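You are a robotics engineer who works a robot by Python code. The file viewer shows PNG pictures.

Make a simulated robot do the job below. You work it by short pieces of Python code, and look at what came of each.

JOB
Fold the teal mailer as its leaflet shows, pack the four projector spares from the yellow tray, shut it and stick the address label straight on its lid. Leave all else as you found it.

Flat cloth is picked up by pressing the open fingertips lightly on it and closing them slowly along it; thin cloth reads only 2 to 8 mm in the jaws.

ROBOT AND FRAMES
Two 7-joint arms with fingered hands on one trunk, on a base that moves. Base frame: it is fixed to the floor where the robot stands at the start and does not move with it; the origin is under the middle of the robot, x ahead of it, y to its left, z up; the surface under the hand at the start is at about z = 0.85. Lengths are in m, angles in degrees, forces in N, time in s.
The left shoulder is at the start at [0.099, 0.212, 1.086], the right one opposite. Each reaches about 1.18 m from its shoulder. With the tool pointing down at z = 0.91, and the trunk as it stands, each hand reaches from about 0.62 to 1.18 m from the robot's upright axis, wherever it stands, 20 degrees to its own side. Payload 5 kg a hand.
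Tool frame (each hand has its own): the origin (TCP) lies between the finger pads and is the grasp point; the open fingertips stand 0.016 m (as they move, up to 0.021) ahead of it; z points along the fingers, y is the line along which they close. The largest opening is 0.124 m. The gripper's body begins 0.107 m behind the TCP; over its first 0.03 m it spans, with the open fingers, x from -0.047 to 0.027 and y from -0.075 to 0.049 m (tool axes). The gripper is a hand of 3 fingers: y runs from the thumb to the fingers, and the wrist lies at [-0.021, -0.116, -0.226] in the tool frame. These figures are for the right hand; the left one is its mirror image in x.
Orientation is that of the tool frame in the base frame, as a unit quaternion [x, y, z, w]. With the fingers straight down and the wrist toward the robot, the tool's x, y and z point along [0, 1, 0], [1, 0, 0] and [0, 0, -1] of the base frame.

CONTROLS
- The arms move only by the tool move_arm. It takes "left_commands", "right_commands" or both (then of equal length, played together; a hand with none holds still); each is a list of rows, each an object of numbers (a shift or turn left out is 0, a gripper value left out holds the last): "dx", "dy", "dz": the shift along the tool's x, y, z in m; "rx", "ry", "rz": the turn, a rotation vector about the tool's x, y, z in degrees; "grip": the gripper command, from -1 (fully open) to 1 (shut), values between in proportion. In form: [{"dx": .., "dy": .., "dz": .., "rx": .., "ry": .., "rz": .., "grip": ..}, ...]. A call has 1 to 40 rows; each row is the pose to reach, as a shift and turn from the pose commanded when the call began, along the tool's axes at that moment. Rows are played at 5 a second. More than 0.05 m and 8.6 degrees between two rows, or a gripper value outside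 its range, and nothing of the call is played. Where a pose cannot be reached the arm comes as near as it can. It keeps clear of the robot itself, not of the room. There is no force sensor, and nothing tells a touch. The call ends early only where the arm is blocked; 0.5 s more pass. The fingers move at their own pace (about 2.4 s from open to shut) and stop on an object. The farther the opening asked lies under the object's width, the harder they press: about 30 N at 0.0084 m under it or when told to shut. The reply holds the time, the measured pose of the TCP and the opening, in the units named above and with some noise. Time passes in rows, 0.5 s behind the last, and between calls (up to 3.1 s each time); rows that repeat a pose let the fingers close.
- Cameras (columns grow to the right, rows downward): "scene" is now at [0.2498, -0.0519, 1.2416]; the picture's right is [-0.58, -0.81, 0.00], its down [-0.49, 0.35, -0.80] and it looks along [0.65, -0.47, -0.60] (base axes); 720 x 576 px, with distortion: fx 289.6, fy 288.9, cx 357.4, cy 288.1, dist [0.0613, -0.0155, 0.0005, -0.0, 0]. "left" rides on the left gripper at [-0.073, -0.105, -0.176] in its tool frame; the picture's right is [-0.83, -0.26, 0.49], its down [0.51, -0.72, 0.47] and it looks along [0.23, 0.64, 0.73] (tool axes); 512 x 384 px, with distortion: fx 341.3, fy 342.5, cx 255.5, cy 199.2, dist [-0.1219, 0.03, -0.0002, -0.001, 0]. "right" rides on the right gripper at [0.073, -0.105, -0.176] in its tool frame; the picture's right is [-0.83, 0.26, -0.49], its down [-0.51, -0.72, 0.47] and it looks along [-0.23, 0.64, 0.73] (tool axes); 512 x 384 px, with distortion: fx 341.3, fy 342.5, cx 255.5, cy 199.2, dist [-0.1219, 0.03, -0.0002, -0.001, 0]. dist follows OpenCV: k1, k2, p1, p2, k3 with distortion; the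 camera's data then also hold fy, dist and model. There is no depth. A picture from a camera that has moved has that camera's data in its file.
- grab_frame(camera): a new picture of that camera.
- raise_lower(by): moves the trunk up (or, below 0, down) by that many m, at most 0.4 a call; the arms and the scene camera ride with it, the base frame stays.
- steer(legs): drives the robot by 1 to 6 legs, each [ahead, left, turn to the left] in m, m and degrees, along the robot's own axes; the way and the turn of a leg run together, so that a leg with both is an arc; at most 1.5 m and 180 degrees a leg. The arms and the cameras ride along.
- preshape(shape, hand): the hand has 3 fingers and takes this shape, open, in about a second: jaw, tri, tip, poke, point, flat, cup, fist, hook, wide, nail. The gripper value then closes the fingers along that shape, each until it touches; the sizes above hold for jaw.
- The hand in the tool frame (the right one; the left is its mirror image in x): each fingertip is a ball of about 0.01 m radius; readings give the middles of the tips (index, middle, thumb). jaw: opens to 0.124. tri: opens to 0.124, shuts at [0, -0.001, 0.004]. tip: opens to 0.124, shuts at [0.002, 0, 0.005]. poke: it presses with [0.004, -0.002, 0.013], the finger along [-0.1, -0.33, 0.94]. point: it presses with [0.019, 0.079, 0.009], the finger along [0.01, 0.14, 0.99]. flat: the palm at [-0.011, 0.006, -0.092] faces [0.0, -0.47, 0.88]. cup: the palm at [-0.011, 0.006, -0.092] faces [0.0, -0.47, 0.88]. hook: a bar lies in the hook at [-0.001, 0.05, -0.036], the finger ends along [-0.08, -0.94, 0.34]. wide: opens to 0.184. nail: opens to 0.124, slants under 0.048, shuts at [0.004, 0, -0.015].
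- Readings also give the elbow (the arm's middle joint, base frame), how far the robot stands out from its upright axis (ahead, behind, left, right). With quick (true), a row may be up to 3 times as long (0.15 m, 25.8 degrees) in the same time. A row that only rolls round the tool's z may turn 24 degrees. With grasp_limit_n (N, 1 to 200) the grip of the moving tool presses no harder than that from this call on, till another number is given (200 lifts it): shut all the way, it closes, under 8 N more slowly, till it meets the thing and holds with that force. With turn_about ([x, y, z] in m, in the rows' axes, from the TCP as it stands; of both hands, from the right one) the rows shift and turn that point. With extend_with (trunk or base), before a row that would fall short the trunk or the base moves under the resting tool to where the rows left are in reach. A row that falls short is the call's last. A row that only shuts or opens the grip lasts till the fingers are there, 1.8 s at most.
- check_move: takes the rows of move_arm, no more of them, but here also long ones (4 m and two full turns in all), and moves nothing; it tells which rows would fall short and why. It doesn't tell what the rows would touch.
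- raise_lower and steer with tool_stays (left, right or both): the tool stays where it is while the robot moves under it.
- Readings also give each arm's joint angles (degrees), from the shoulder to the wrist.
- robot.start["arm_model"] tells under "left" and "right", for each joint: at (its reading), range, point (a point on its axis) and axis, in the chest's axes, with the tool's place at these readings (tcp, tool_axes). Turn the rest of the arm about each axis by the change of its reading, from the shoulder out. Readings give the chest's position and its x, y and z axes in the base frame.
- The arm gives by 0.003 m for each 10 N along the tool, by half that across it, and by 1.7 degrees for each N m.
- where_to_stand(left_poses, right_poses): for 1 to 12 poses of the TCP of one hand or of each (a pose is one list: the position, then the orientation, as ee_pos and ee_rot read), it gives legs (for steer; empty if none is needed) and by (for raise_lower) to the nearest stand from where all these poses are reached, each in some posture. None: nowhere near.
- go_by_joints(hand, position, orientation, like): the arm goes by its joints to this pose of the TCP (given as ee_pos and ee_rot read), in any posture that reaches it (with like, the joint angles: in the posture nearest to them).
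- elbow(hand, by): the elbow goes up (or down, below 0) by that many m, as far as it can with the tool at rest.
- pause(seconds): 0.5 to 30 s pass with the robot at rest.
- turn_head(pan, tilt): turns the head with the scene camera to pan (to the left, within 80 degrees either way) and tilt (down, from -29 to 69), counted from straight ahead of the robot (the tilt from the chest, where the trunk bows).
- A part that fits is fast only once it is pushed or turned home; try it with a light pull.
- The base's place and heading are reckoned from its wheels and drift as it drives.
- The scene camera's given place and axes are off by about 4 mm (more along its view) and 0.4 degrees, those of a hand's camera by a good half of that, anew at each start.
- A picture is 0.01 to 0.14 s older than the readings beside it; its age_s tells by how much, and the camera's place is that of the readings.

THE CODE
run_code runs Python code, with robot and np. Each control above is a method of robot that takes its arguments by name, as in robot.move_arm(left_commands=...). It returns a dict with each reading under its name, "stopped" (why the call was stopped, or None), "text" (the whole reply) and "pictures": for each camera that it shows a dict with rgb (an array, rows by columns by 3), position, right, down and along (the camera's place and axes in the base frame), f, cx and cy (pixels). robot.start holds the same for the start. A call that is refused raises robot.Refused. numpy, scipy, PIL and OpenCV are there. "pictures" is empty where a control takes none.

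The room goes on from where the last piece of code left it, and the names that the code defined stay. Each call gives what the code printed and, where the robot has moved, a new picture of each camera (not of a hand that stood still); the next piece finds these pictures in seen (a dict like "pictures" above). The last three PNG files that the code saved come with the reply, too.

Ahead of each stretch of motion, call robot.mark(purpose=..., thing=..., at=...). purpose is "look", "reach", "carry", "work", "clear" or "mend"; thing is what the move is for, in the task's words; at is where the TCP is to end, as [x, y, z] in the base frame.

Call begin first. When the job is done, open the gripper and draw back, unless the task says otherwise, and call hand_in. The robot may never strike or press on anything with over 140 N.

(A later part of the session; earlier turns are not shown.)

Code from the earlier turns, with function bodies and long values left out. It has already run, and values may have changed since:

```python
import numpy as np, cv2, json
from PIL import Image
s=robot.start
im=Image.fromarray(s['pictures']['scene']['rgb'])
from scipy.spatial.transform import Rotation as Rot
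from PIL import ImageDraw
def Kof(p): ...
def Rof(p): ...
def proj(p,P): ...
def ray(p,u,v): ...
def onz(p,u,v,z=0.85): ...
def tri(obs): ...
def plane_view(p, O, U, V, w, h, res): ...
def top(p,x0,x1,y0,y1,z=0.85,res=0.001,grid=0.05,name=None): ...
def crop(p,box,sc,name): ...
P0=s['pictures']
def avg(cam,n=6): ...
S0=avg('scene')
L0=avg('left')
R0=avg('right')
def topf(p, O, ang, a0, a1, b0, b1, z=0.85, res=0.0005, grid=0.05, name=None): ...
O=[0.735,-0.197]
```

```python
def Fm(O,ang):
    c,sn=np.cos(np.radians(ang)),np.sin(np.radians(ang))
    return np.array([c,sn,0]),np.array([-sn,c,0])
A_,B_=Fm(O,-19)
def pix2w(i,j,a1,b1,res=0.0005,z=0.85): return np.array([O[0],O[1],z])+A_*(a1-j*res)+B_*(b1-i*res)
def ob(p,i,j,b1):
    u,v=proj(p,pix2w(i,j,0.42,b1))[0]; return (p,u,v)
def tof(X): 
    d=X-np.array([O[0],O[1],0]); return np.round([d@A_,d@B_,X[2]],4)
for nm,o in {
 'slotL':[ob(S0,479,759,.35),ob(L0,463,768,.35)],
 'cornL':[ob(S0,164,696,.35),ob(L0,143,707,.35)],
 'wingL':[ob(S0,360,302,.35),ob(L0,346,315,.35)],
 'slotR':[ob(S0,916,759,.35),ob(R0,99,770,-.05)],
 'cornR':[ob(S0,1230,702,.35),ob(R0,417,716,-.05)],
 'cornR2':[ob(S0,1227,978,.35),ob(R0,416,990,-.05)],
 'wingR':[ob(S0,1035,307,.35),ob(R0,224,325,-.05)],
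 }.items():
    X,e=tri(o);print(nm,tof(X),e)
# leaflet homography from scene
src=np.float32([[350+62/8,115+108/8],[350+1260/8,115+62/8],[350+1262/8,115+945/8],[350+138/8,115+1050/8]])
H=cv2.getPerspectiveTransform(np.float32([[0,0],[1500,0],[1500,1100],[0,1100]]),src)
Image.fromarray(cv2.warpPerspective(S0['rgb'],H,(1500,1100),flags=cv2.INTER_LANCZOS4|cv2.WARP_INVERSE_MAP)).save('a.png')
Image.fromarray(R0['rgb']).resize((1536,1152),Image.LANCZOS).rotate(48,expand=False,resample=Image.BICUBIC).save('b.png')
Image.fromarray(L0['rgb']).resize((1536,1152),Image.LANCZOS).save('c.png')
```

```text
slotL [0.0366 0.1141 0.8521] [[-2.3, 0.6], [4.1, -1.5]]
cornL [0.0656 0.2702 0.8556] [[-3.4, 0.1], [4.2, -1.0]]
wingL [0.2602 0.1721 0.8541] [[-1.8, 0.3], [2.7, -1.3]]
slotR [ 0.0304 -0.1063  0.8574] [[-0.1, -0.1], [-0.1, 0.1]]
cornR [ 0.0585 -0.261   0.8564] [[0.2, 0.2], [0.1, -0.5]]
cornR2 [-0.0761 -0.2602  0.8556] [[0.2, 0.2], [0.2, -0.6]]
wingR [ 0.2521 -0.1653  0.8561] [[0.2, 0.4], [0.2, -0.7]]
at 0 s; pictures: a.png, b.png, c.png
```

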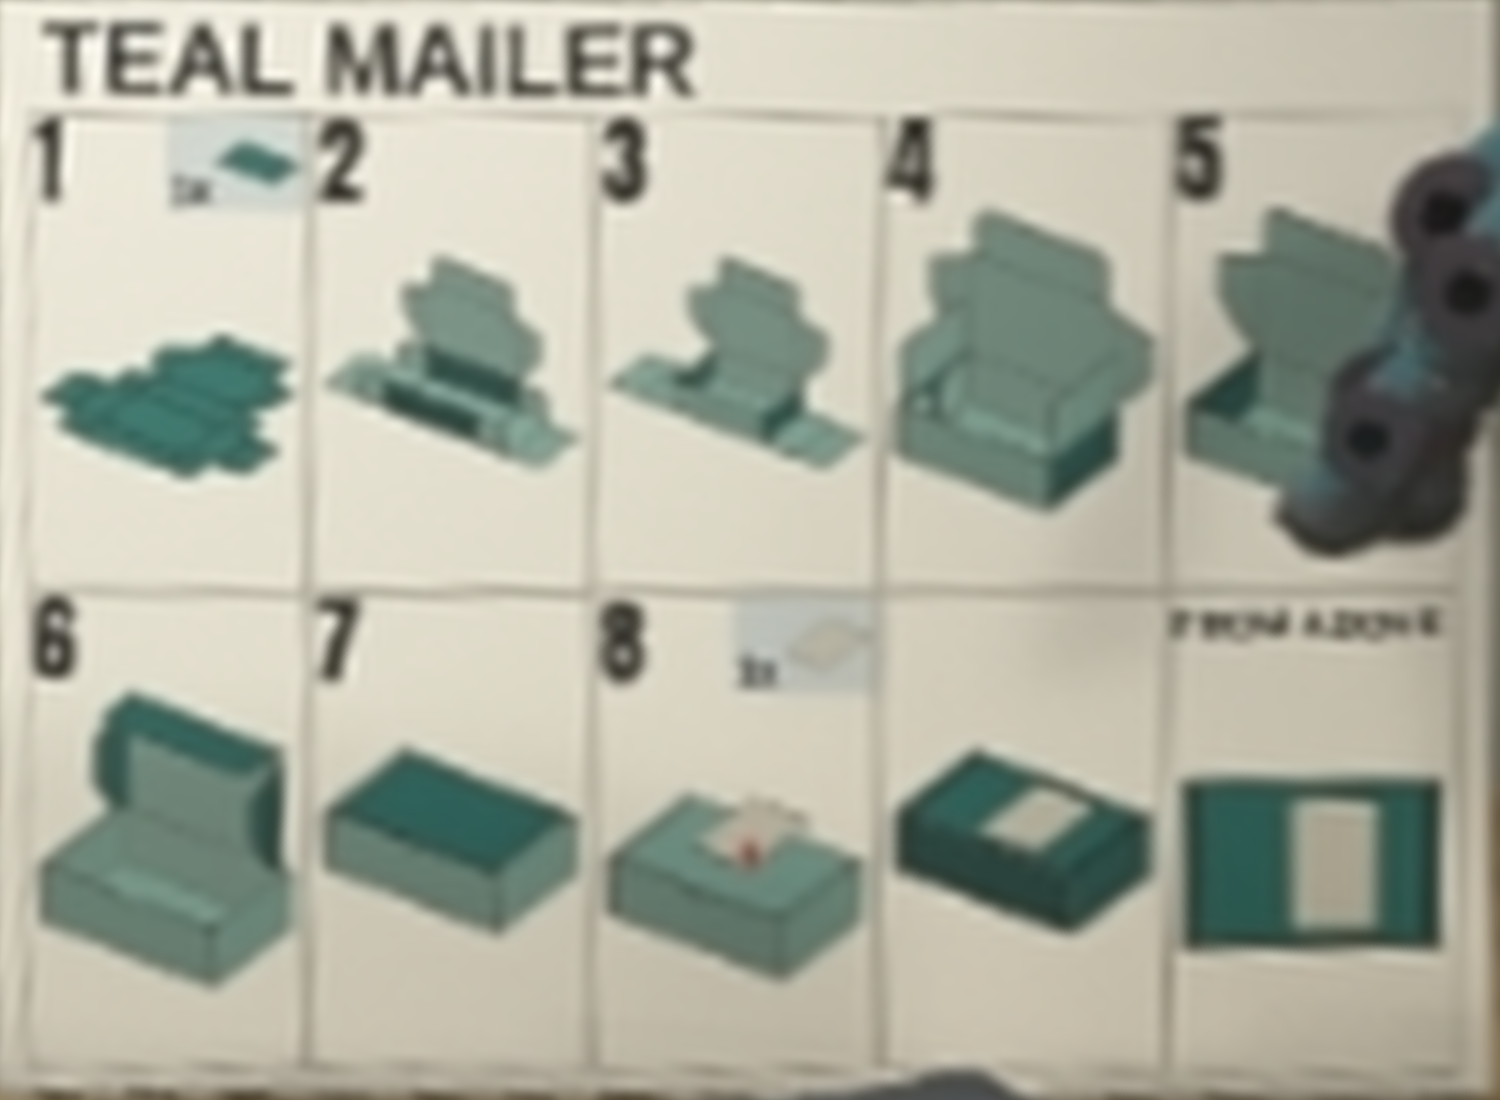

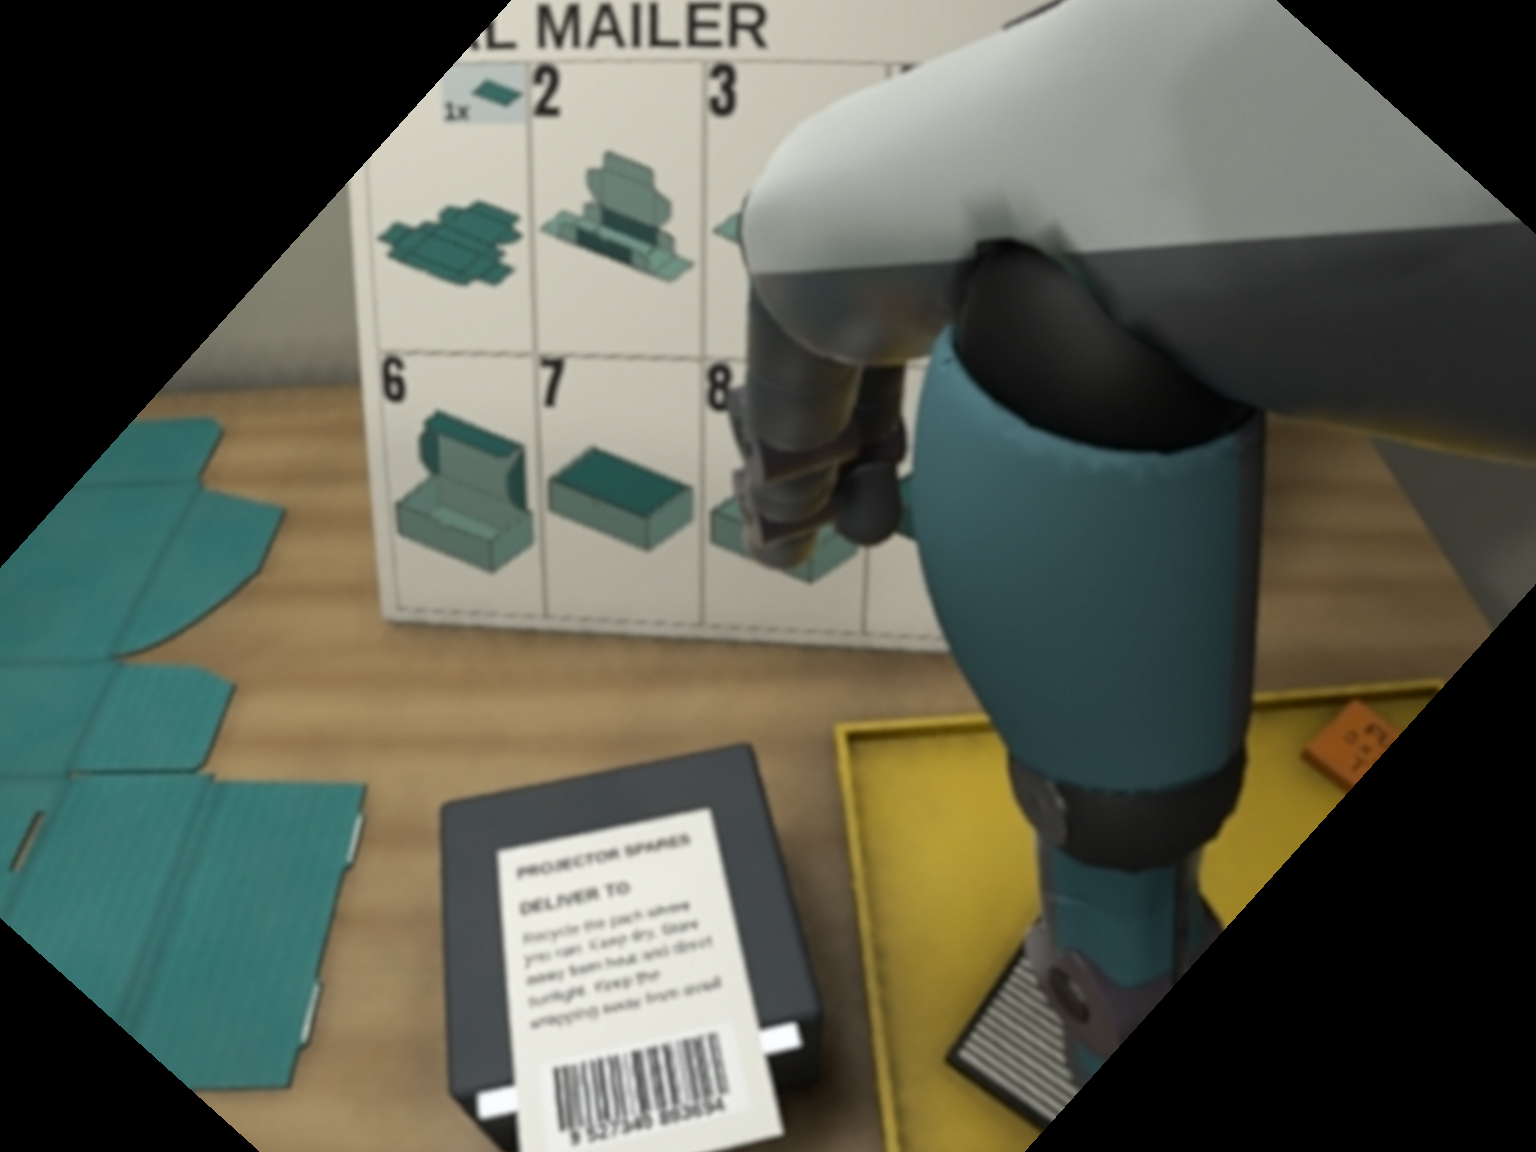

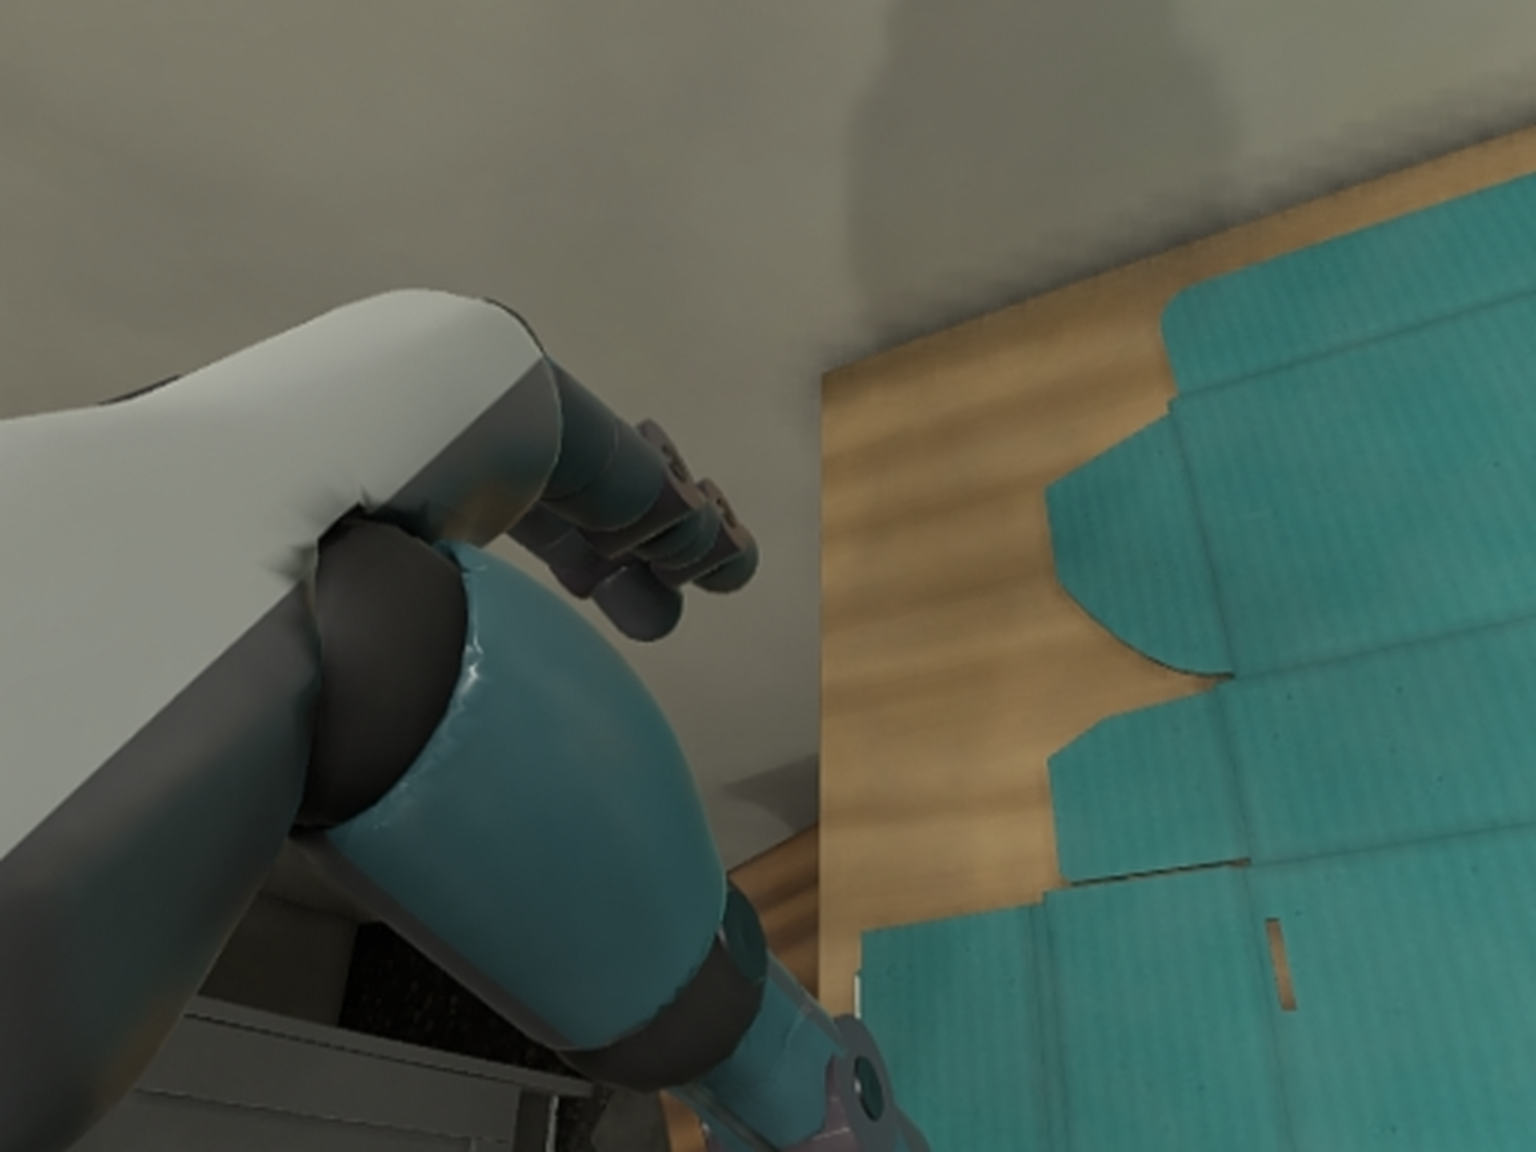

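```python
import time
from scipy.optimize import least_squares
AM=s['arm_model']
def fk_chest(h,q):
    m=AM[h];R=np.eye(3);t=np.zeros(3);pts=[]
    for i in range(7):
        p=np.array(m['point'][i]);ax=np.array(m['axis'][i]);ax=ax/np.linalg.norm(ax)
        pts.append(R@p+t)
        Ri=Rot.from_rotvec(ax*np.radians(q[i]-m['at'][i])).as_matrix()
        t=R@(p-Ri@p)+t;R=R@Ri
    return R@np.array(m['tcp'])+t,R@np.array(m['tool_axes']).T,np.array(pts)
def chest(st): return np.array(st['chest position']),np.array(st['chest axes']).T
def fk(h,q,ch):
    p,R,pts=fk_chest(h,q);c,C=ch
    return C@p+c,C@R,pts@C.T+c
for h in('left','right'):
    p,R,pts=fk(h,s[h+'_joint angles'],chest(s));print(p.round(4),R.round(3),pts.round(3))
print([m for m in dir(robot) if not m.startswith('_')])
print(robot.where_to_stand(left_poses=[[0.735,-0.197,0.87,0.707,0.707,0,0]],right_poses=[[0.6,-0.2,0.87,0.707,0.707,0,0]]))
```

```text
[ 0.8309 -0.021   1.0679] [[ 0.001  1.     0.001]
 [ 1.    -0.     0.   ]
 [ 0.     0.001 -1.   ]] [[0.098 0.127 1.087]
 [0.098 0.211 1.087]
 [0.233 0.235 1.046]
 [0.561 0.269 0.977]
 [0.634 0.186 1.072]
 [0.715 0.    1.293]
 [0.748 0.    1.249]]
[ 0.5075 -0.6331  1.0716] [[-0.     1.     0.001]
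 [ 1.     0.    -0.001]
 [-0.001  0.001 -1.   ]] [[ 0.098 -0.129  1.087]
 [ 0.098 -0.213  1.087]
 [ 0.064 -0.292  1.202]
 [ 0.014 -0.495  1.465]
 [ 0.137 -0.564  1.428]
 [ 0.392 -0.654  1.297]
 [ 0.425 -0.654  1.253]]
['Refused', 'start']
{'stopped': None, 'text': 'legs: []\nby: 0.0', 'legs': [], 'by': 0.0, 'pictures': {}}
at 0 s; pictures: scene
```

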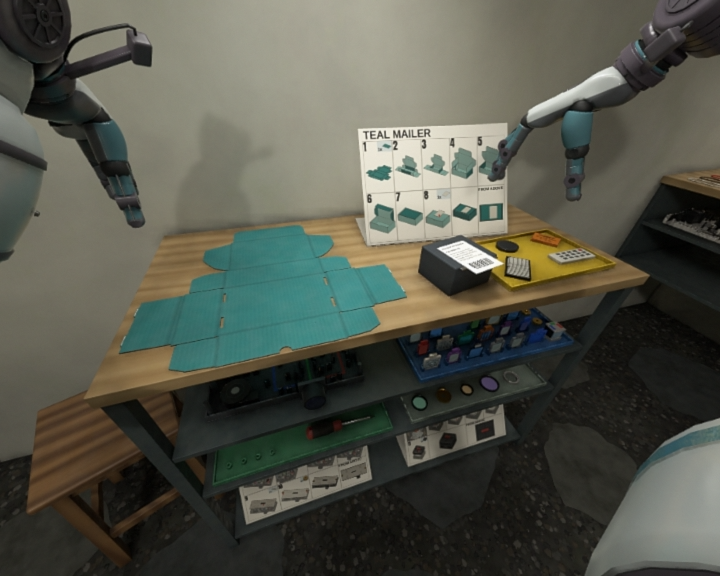

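```python
def ori(psi,tilt=0,side=0):
    # in a local frame (x ahead,y left): psi = heading of tool y; tilt: tool z swings toward tool y heading; side: tool z swings to the left of that heading
    R0_=np.array([[0,1,0],[1,0,0],[0,0,-1.]]).T
    return Rot.from_euler('z',psi,degrees=True).as_matrix()@Rot.from_euler('x',side,degrees=True).as_matrix()@Rot.from_euler('y',-tilt,degrees=True).as_matrix()@R0_
def ik(h,p,R,ch,q0,w=0.002,elb=None):
    rg=np.array(AM[h]['range']);q0=np.clip(np.array(q0,float),rg[:,0]+.01,rg[:,1]-.01)
    def f(q):
        pp,RR,pts=fk(h,q,ch)
        r=[(pp-p)*100,Rot.from_matrix(RR@R.T).as_rotvec()*20,(q-q0)*w*0.1]
        if elb is not None: r.append([(pts[3][2]-elb)*1.0])
        return np.concatenate(r)
    r=least_squares(f,q0,bounds=(rg[:,0],rg[:,1]),max_nfev=60)
    pp,RR,pts=fk(h,r.x,ch)
    return r.x,np.linalg.norm(pp-p),np.degrees(Rot.from_matrix(RR@R.T).magnitude()),pts
rng=np.random.default_rng(0)
def sols(h,p,R,ch,n=12):
    rg=np.array(AM[h]['range']);out=[]
    for i in range(n):
        q,e,a,pts=ik(h,np.array(p),R,ch,rng.uniform(rg[:,0],rg[:,1]),w=0.0005)
        if e<0.002 and a<1: out.append((q,pts[3],min((q-rg[:,0]).min(),(rg[:,1]-q).min())))
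    return sorted(out,key=lambda o:-o[1][2])
ch0=(np.array([0.082,0,1.098]),chest(s)[1])
t=time.time()
for q,e,m in sols('right',[0.76,-0.1,0.87],ori(45),ch0,25): print(q.round(0),e.round(2),round(m))
print()
for q,e,m in sols('left',[0.76,0.1,0.87],ori(-45),ch0,25): print(q.round(0),e.round(2),round(m))
print(time.time()-t)
```

```text
[ -12.  147.   34.  109.  -69.   18. -169.] [ 0.43 -0.46  1.34] 0
[-16. 143.  40. 109. 103. -23.  15.] [ 0.43 -0.48  1.31] 4
[ -19.  141.   44.  109.  -80.   26. -163.] [ 0.43 -0.5   1.29] 6
[ 137.   49. -103.  109.  -96.   48. -162.] [ 0.43 -0.55  1.14] 10
[-49. 130.  85. 109.  82. -52.  17.] [ 0.43 -0.55  1.11] 17
[ 103.   46.  -59.  109. -109.   72. -168.] [ 0.43 -0.53  0.97] 4
[  93.   39.  -44.  109. -115.   82. -172.] [ 0.43 -0.5   0.9 ] 0
[ 90.  37. -39. 109.  63. -85.   6.] [ 0.43 -0.48  0.87] 30
[ 87.  34. -35. 109.  61. -89.   4.] [ 0.43 -0.46  0.85] 26
[  80.   21.  -20.  109.   50. -102.   -4.] [ 0.43 -0.37  0.78] 13
[  78.   16.  -15.  109. -134.  105.  172.] [ 0.43 -0.34  0.77] 0
[  77.   10.  -10.  109. -140.  110.  167.] [ 0.43 -0.29  0.75] 5

[ -13.  146.   35.  109.  -71.   19. -168.] [0.43 0.46 1.33] 1
[ 165.   36. -142.  109.  -75.   22. -166.] [0.43 0.48 1.31] 5
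[-34. 133.  65. 109.  89. -41.  19.] [0.43 0.54 1.19] 14
[ 141.   49. -108.  109.   86.  -45.   18.] [0.43 0.55 1.17] 29
[ 129.   50.  -92.  109.  -99.   53. -163.] [0.43 0.56 1.1 ] 9
[-66. 131. 107. 109.  76. -64.  15.] [0.43 0.55 1.02] 0
[113.  49. -72. 109.  76. -64.  15.] [0.43 0.55 1.02] 35
[111.  48. -69. 109.  75. -66.  14.] [0.43 0.55 1.01] 35
[  78.   16.  -15.  109. -134.  105.  172.] [0.43 0.34 0.77] 0
[  78.   16.  -15.  109. -134.  105.  172.] [0.43 0.34 0.77] 0
[  78.   16.  -15.  109. -134.  105.  172.] [0.43 0.34 0.77] 0
[  76.    4.   -5.  109. -146.  114.  161.] [0.43 0.25 0.74] 1
[  76.    2.   -4.  109. -149.  115.  159.] [0.43 0.23 0.74] 0
2.4730384349823
at 0 s; pictures: none, as the robot has not moved
```

```python
def show(r):
    print('t',r['t'],'stopped',r['stopped'])
    for h in('left','right'):
        print(h,r[h+'_ee_pos'],r[h+'_ee_rot'],r[h+'_width'],r[h+'_shape'],r[h+'_joint angles'],'elb',r[h+'_elbow'])
    print(r['robot x, y, heading'],r['chest position'],r['chest axes'],r['head pan, tilt'])
robot.mark(purpose='reach',thing='teal mailer',at=[0.78,-0.29,1.07])
r=robot.steer(legs=[[0,0,-19.1]]);show(r)
r=robot.raise_lower(by=0.15,tool_stays='both');show(r)
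print(r['text'])
```

```text
t 1.6 stopped None
left [0.7806, -0.2921, 1.0649] [0.816, 0.579, -0.001, -0.002] 0.1238 jaw [109.4, 9.8, -38.3, 93.4, 31.5, -115.2, 43.2] elb [0.62, 0.0718, 0.9751]
right [0.2731, -0.7639, 1.0712] [0.815, 0.579, 0.0, 0.0] 0.1238 jaw [52.7, 146.7, -41.6, 112.7, -17.1, 30.8, 144.0] elb [-0.1505, -0.4713, 1.4618]
[0.0013, -0.0024, -19.0] [0.0779, -0.0268, 1.0988] [[0.7619, -0.2661, -0.5905], [0.3293, 0.9442, -0.0007], [0.5577, -0.1939, 0.8071]] [-35.8, 37.0]
t 4.5 stopped None
left [0.7788, -0.2942, 1.065] [0.815, 0.579, 0.0, -0.002] 0.1238 jaw [90.7, 13.4, -43.7, 94.3, 27.8, -103.7, 45.0] elb [0.5746, 0.1152, 1.0369]
right [0.2722, -0.7649, 1.0703] [0.816, 0.578, 0.0, -0.001] 0.1238 jaw [35.7, 136.9, -43.4, 116.1, -22.6, 14.9, 144.2] elb [-0.132, -0.544, 1.5641]
[0.0012, -0.0025, -19.1] [0.053, -0.0186, 1.2399] [[0.8347, -0.2918, -0.467], [0.33, 0.944, 0.0001], [0.4408, -0.1541, 0.8843]] [-35.8, 37.0]
t: 4.5
left_ee_pos: [0.7788, -0.2942, 1.065]
left_ee_rot: [0.815, 0.579, 0.0, -0.002]
left_width: 0.1238
left_shape: jaw
left_fingertips: [[-0.0095, 0.0707, 0.0045], [0.0157, 0.0707, 0.0049], [-0.0002, -0.0714, 0.0013]]
left_joint angles: [90.7, 13.4, -43.7, 94.3, 27.8, -103.7, 45.0]
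left_elbow: [0.5746, 0.1152, 1.0369]
right_ee_pos: [0.2722, -0.7649, 1.0703]
right_ee_rot: [0.816, 0.578, 0.0, -0.001]
right_width: 0.1238
right_shape: jaw
right_fingertips: [[0.0084, 0.0712, 0.004], [-0.0158, 0.072, 0.0048], [0.0005, -0.0718, 0.0025]]
right_joint angles: [35.7, 136.9, -43.4, 116.1, -22.6, 14.9, 144.2]
right_elbow: [-0.132, -0.544, 1.5641]
trunk travel left (down, up): [-0.425, 0.139]
robot x, y, heading: [0.0012, -0.0025, -19.1]
stands out: [0.928, 0.261, 0.386, 0.742]
chest position: [0.053, -0.0186, 1.2399]
chest axes: [[0.8347, -0.2918, -0.467], [0.33, 0.944, 0.0001], [0.4408, -0.1541, 0.8843]]
head pan, tilt: [-35.8, 37.0]
at 5 s; pictures: scene, right, left
```

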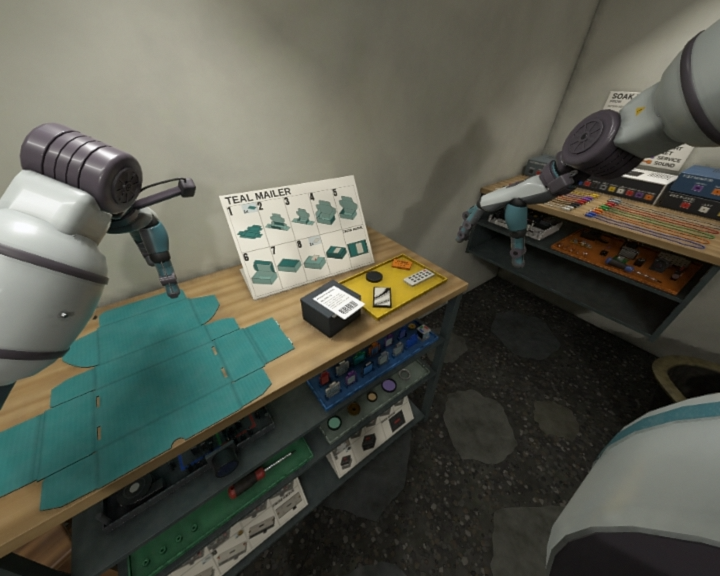

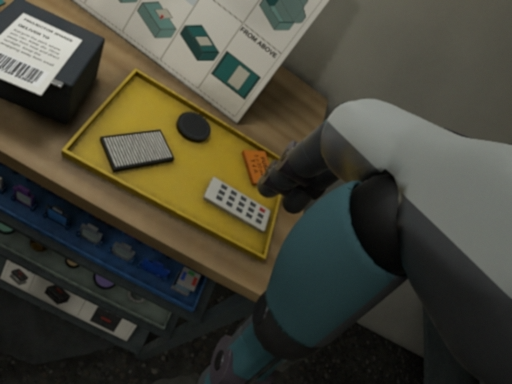

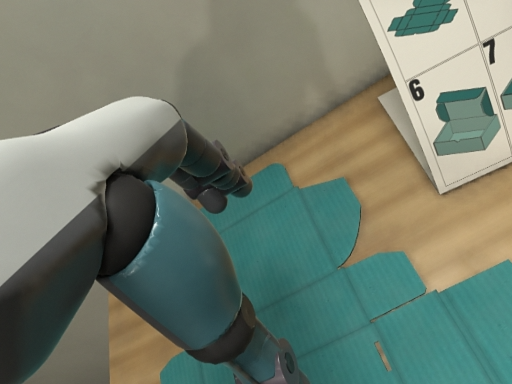

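```python
S1=avg('scene',8);L1=avg('left');R1=avg('right',8)
crop(S1,(215,170,385,305),8,'a.png')
Image.fromarray(R1['rgb']).resize((1536,1152),Image.LANCZOS).save('b.png')
robot.mark(purpose='look',thing='teal mailer',at=[0.78,-0.29,1.07])
r=robot.turn_head(pan=0,tilt=20);show(r)
print(r['pictures']['scene']['along'] if r['pictures'] else None)
```

```text
t 6.0 stopped None
left [0.7796, -0.2931, 1.0666] [0.815, 0.579, 0.0, -0.001] 0.1238 jaw [90.8, 13.4, -43.6, 94.3, 27.8, -103.8, 45.0] elb [0.5746, 0.1152, 1.0369]
right [0.2727, -0.764, 1.0715] [0.816, 0.578, 0.0, -0.001] 0.1238 jaw [35.8, 137.0, -43.4, 116.1, -22.6, 14.9, 144.2] elb [-0.132, -0.544, 1.5641]
[0.0012, -0.0025, -19.1] [0.0529, -0.0185, 1.24] [[0.8348, -0.2918, -0.4669], [0.33, 0.944, 0.0], [0.4407, -0.1541, 0.8843]] [0.0, 20.1]
None
at 6 s; pictures: scene, a.png, b.png
```

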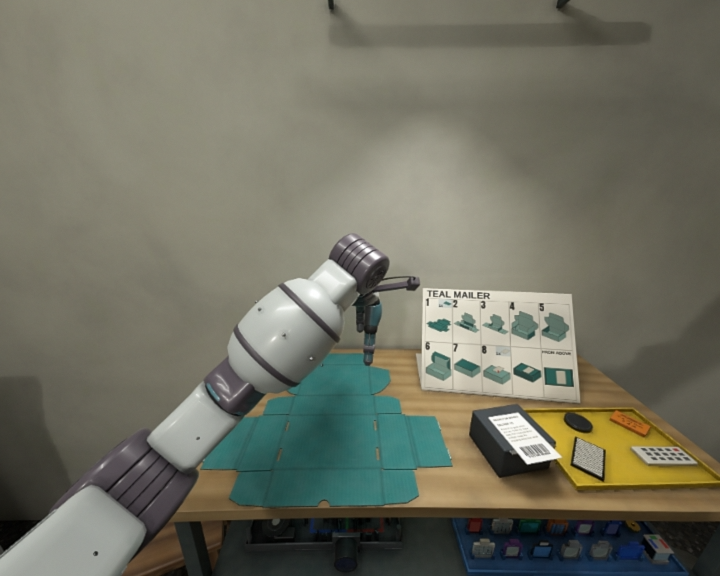

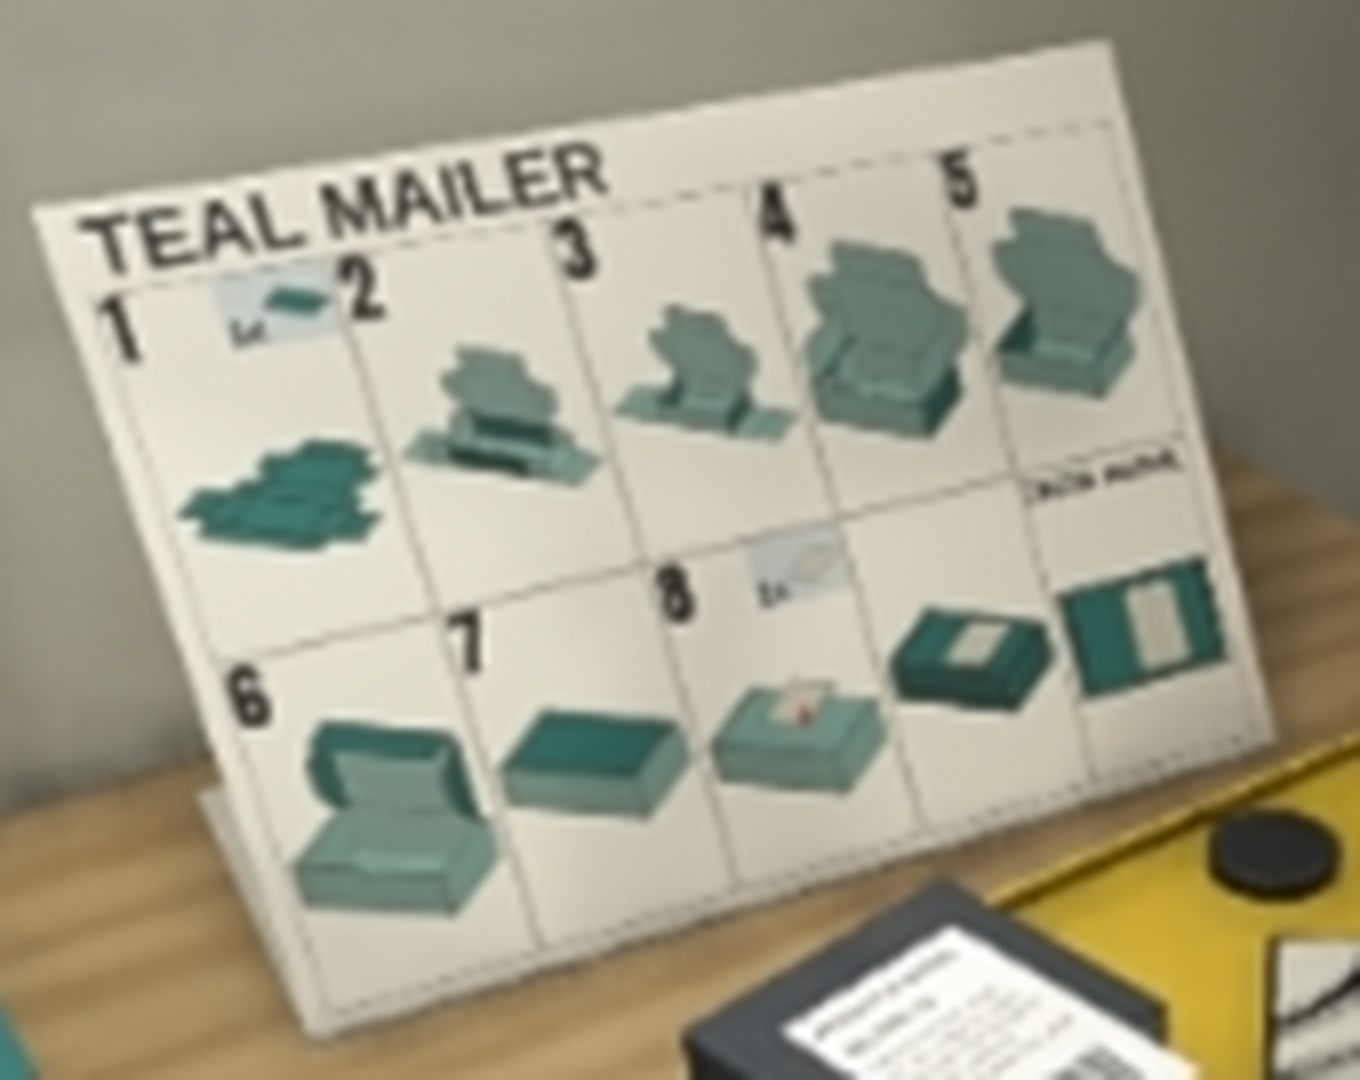

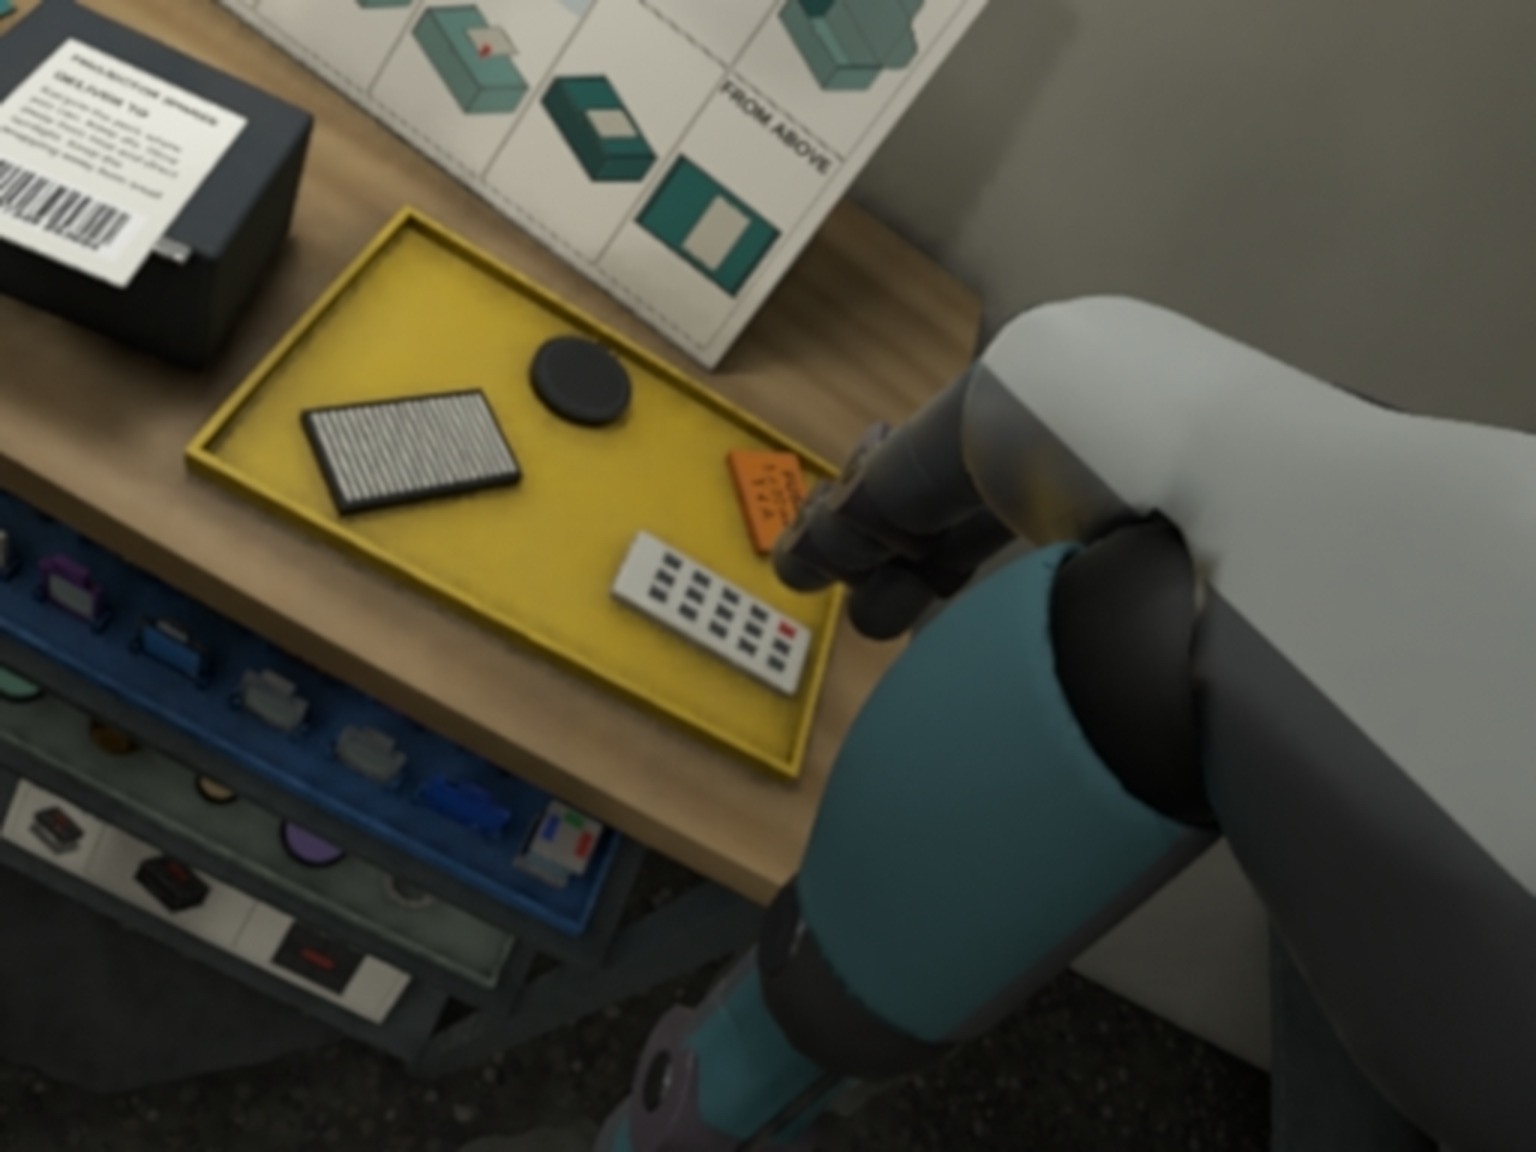

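```python
S2=avg('scene',8)
print({k:v for k,v in S2.items() if k!='rgb'})
topf(S2,O,-19,-0.2,0.42,-0.35,0.35,z=0.853,name='a.png')
topf(L1,O,-19,-0.2,0.42,-0.35,0.35,z=0.853,name='b.png')
crop(S2,(410,280,590,410),8,'c.png')
```

```text
{'position': array([ 0.2201, -0.0771,  1.4245]), 'right': array([-0.3307, -0.9437,  0.    ]), 'down': array([-0.3236,  0.1134, -0.9394]), 'along': array([ 0.8865, -0.3106, -0.3429]), 'f': 289.6, 'cx': 357.4, 'cy': 288.1, 'fy': 288.9, 'dist': array([ 0.0613, -0.0155,  0.0005, -0.    ,  0.    ]), 'model': 'radial', 'age_s': 0.092}
at 6 s; pictures: a.png, b.png, c.png
```

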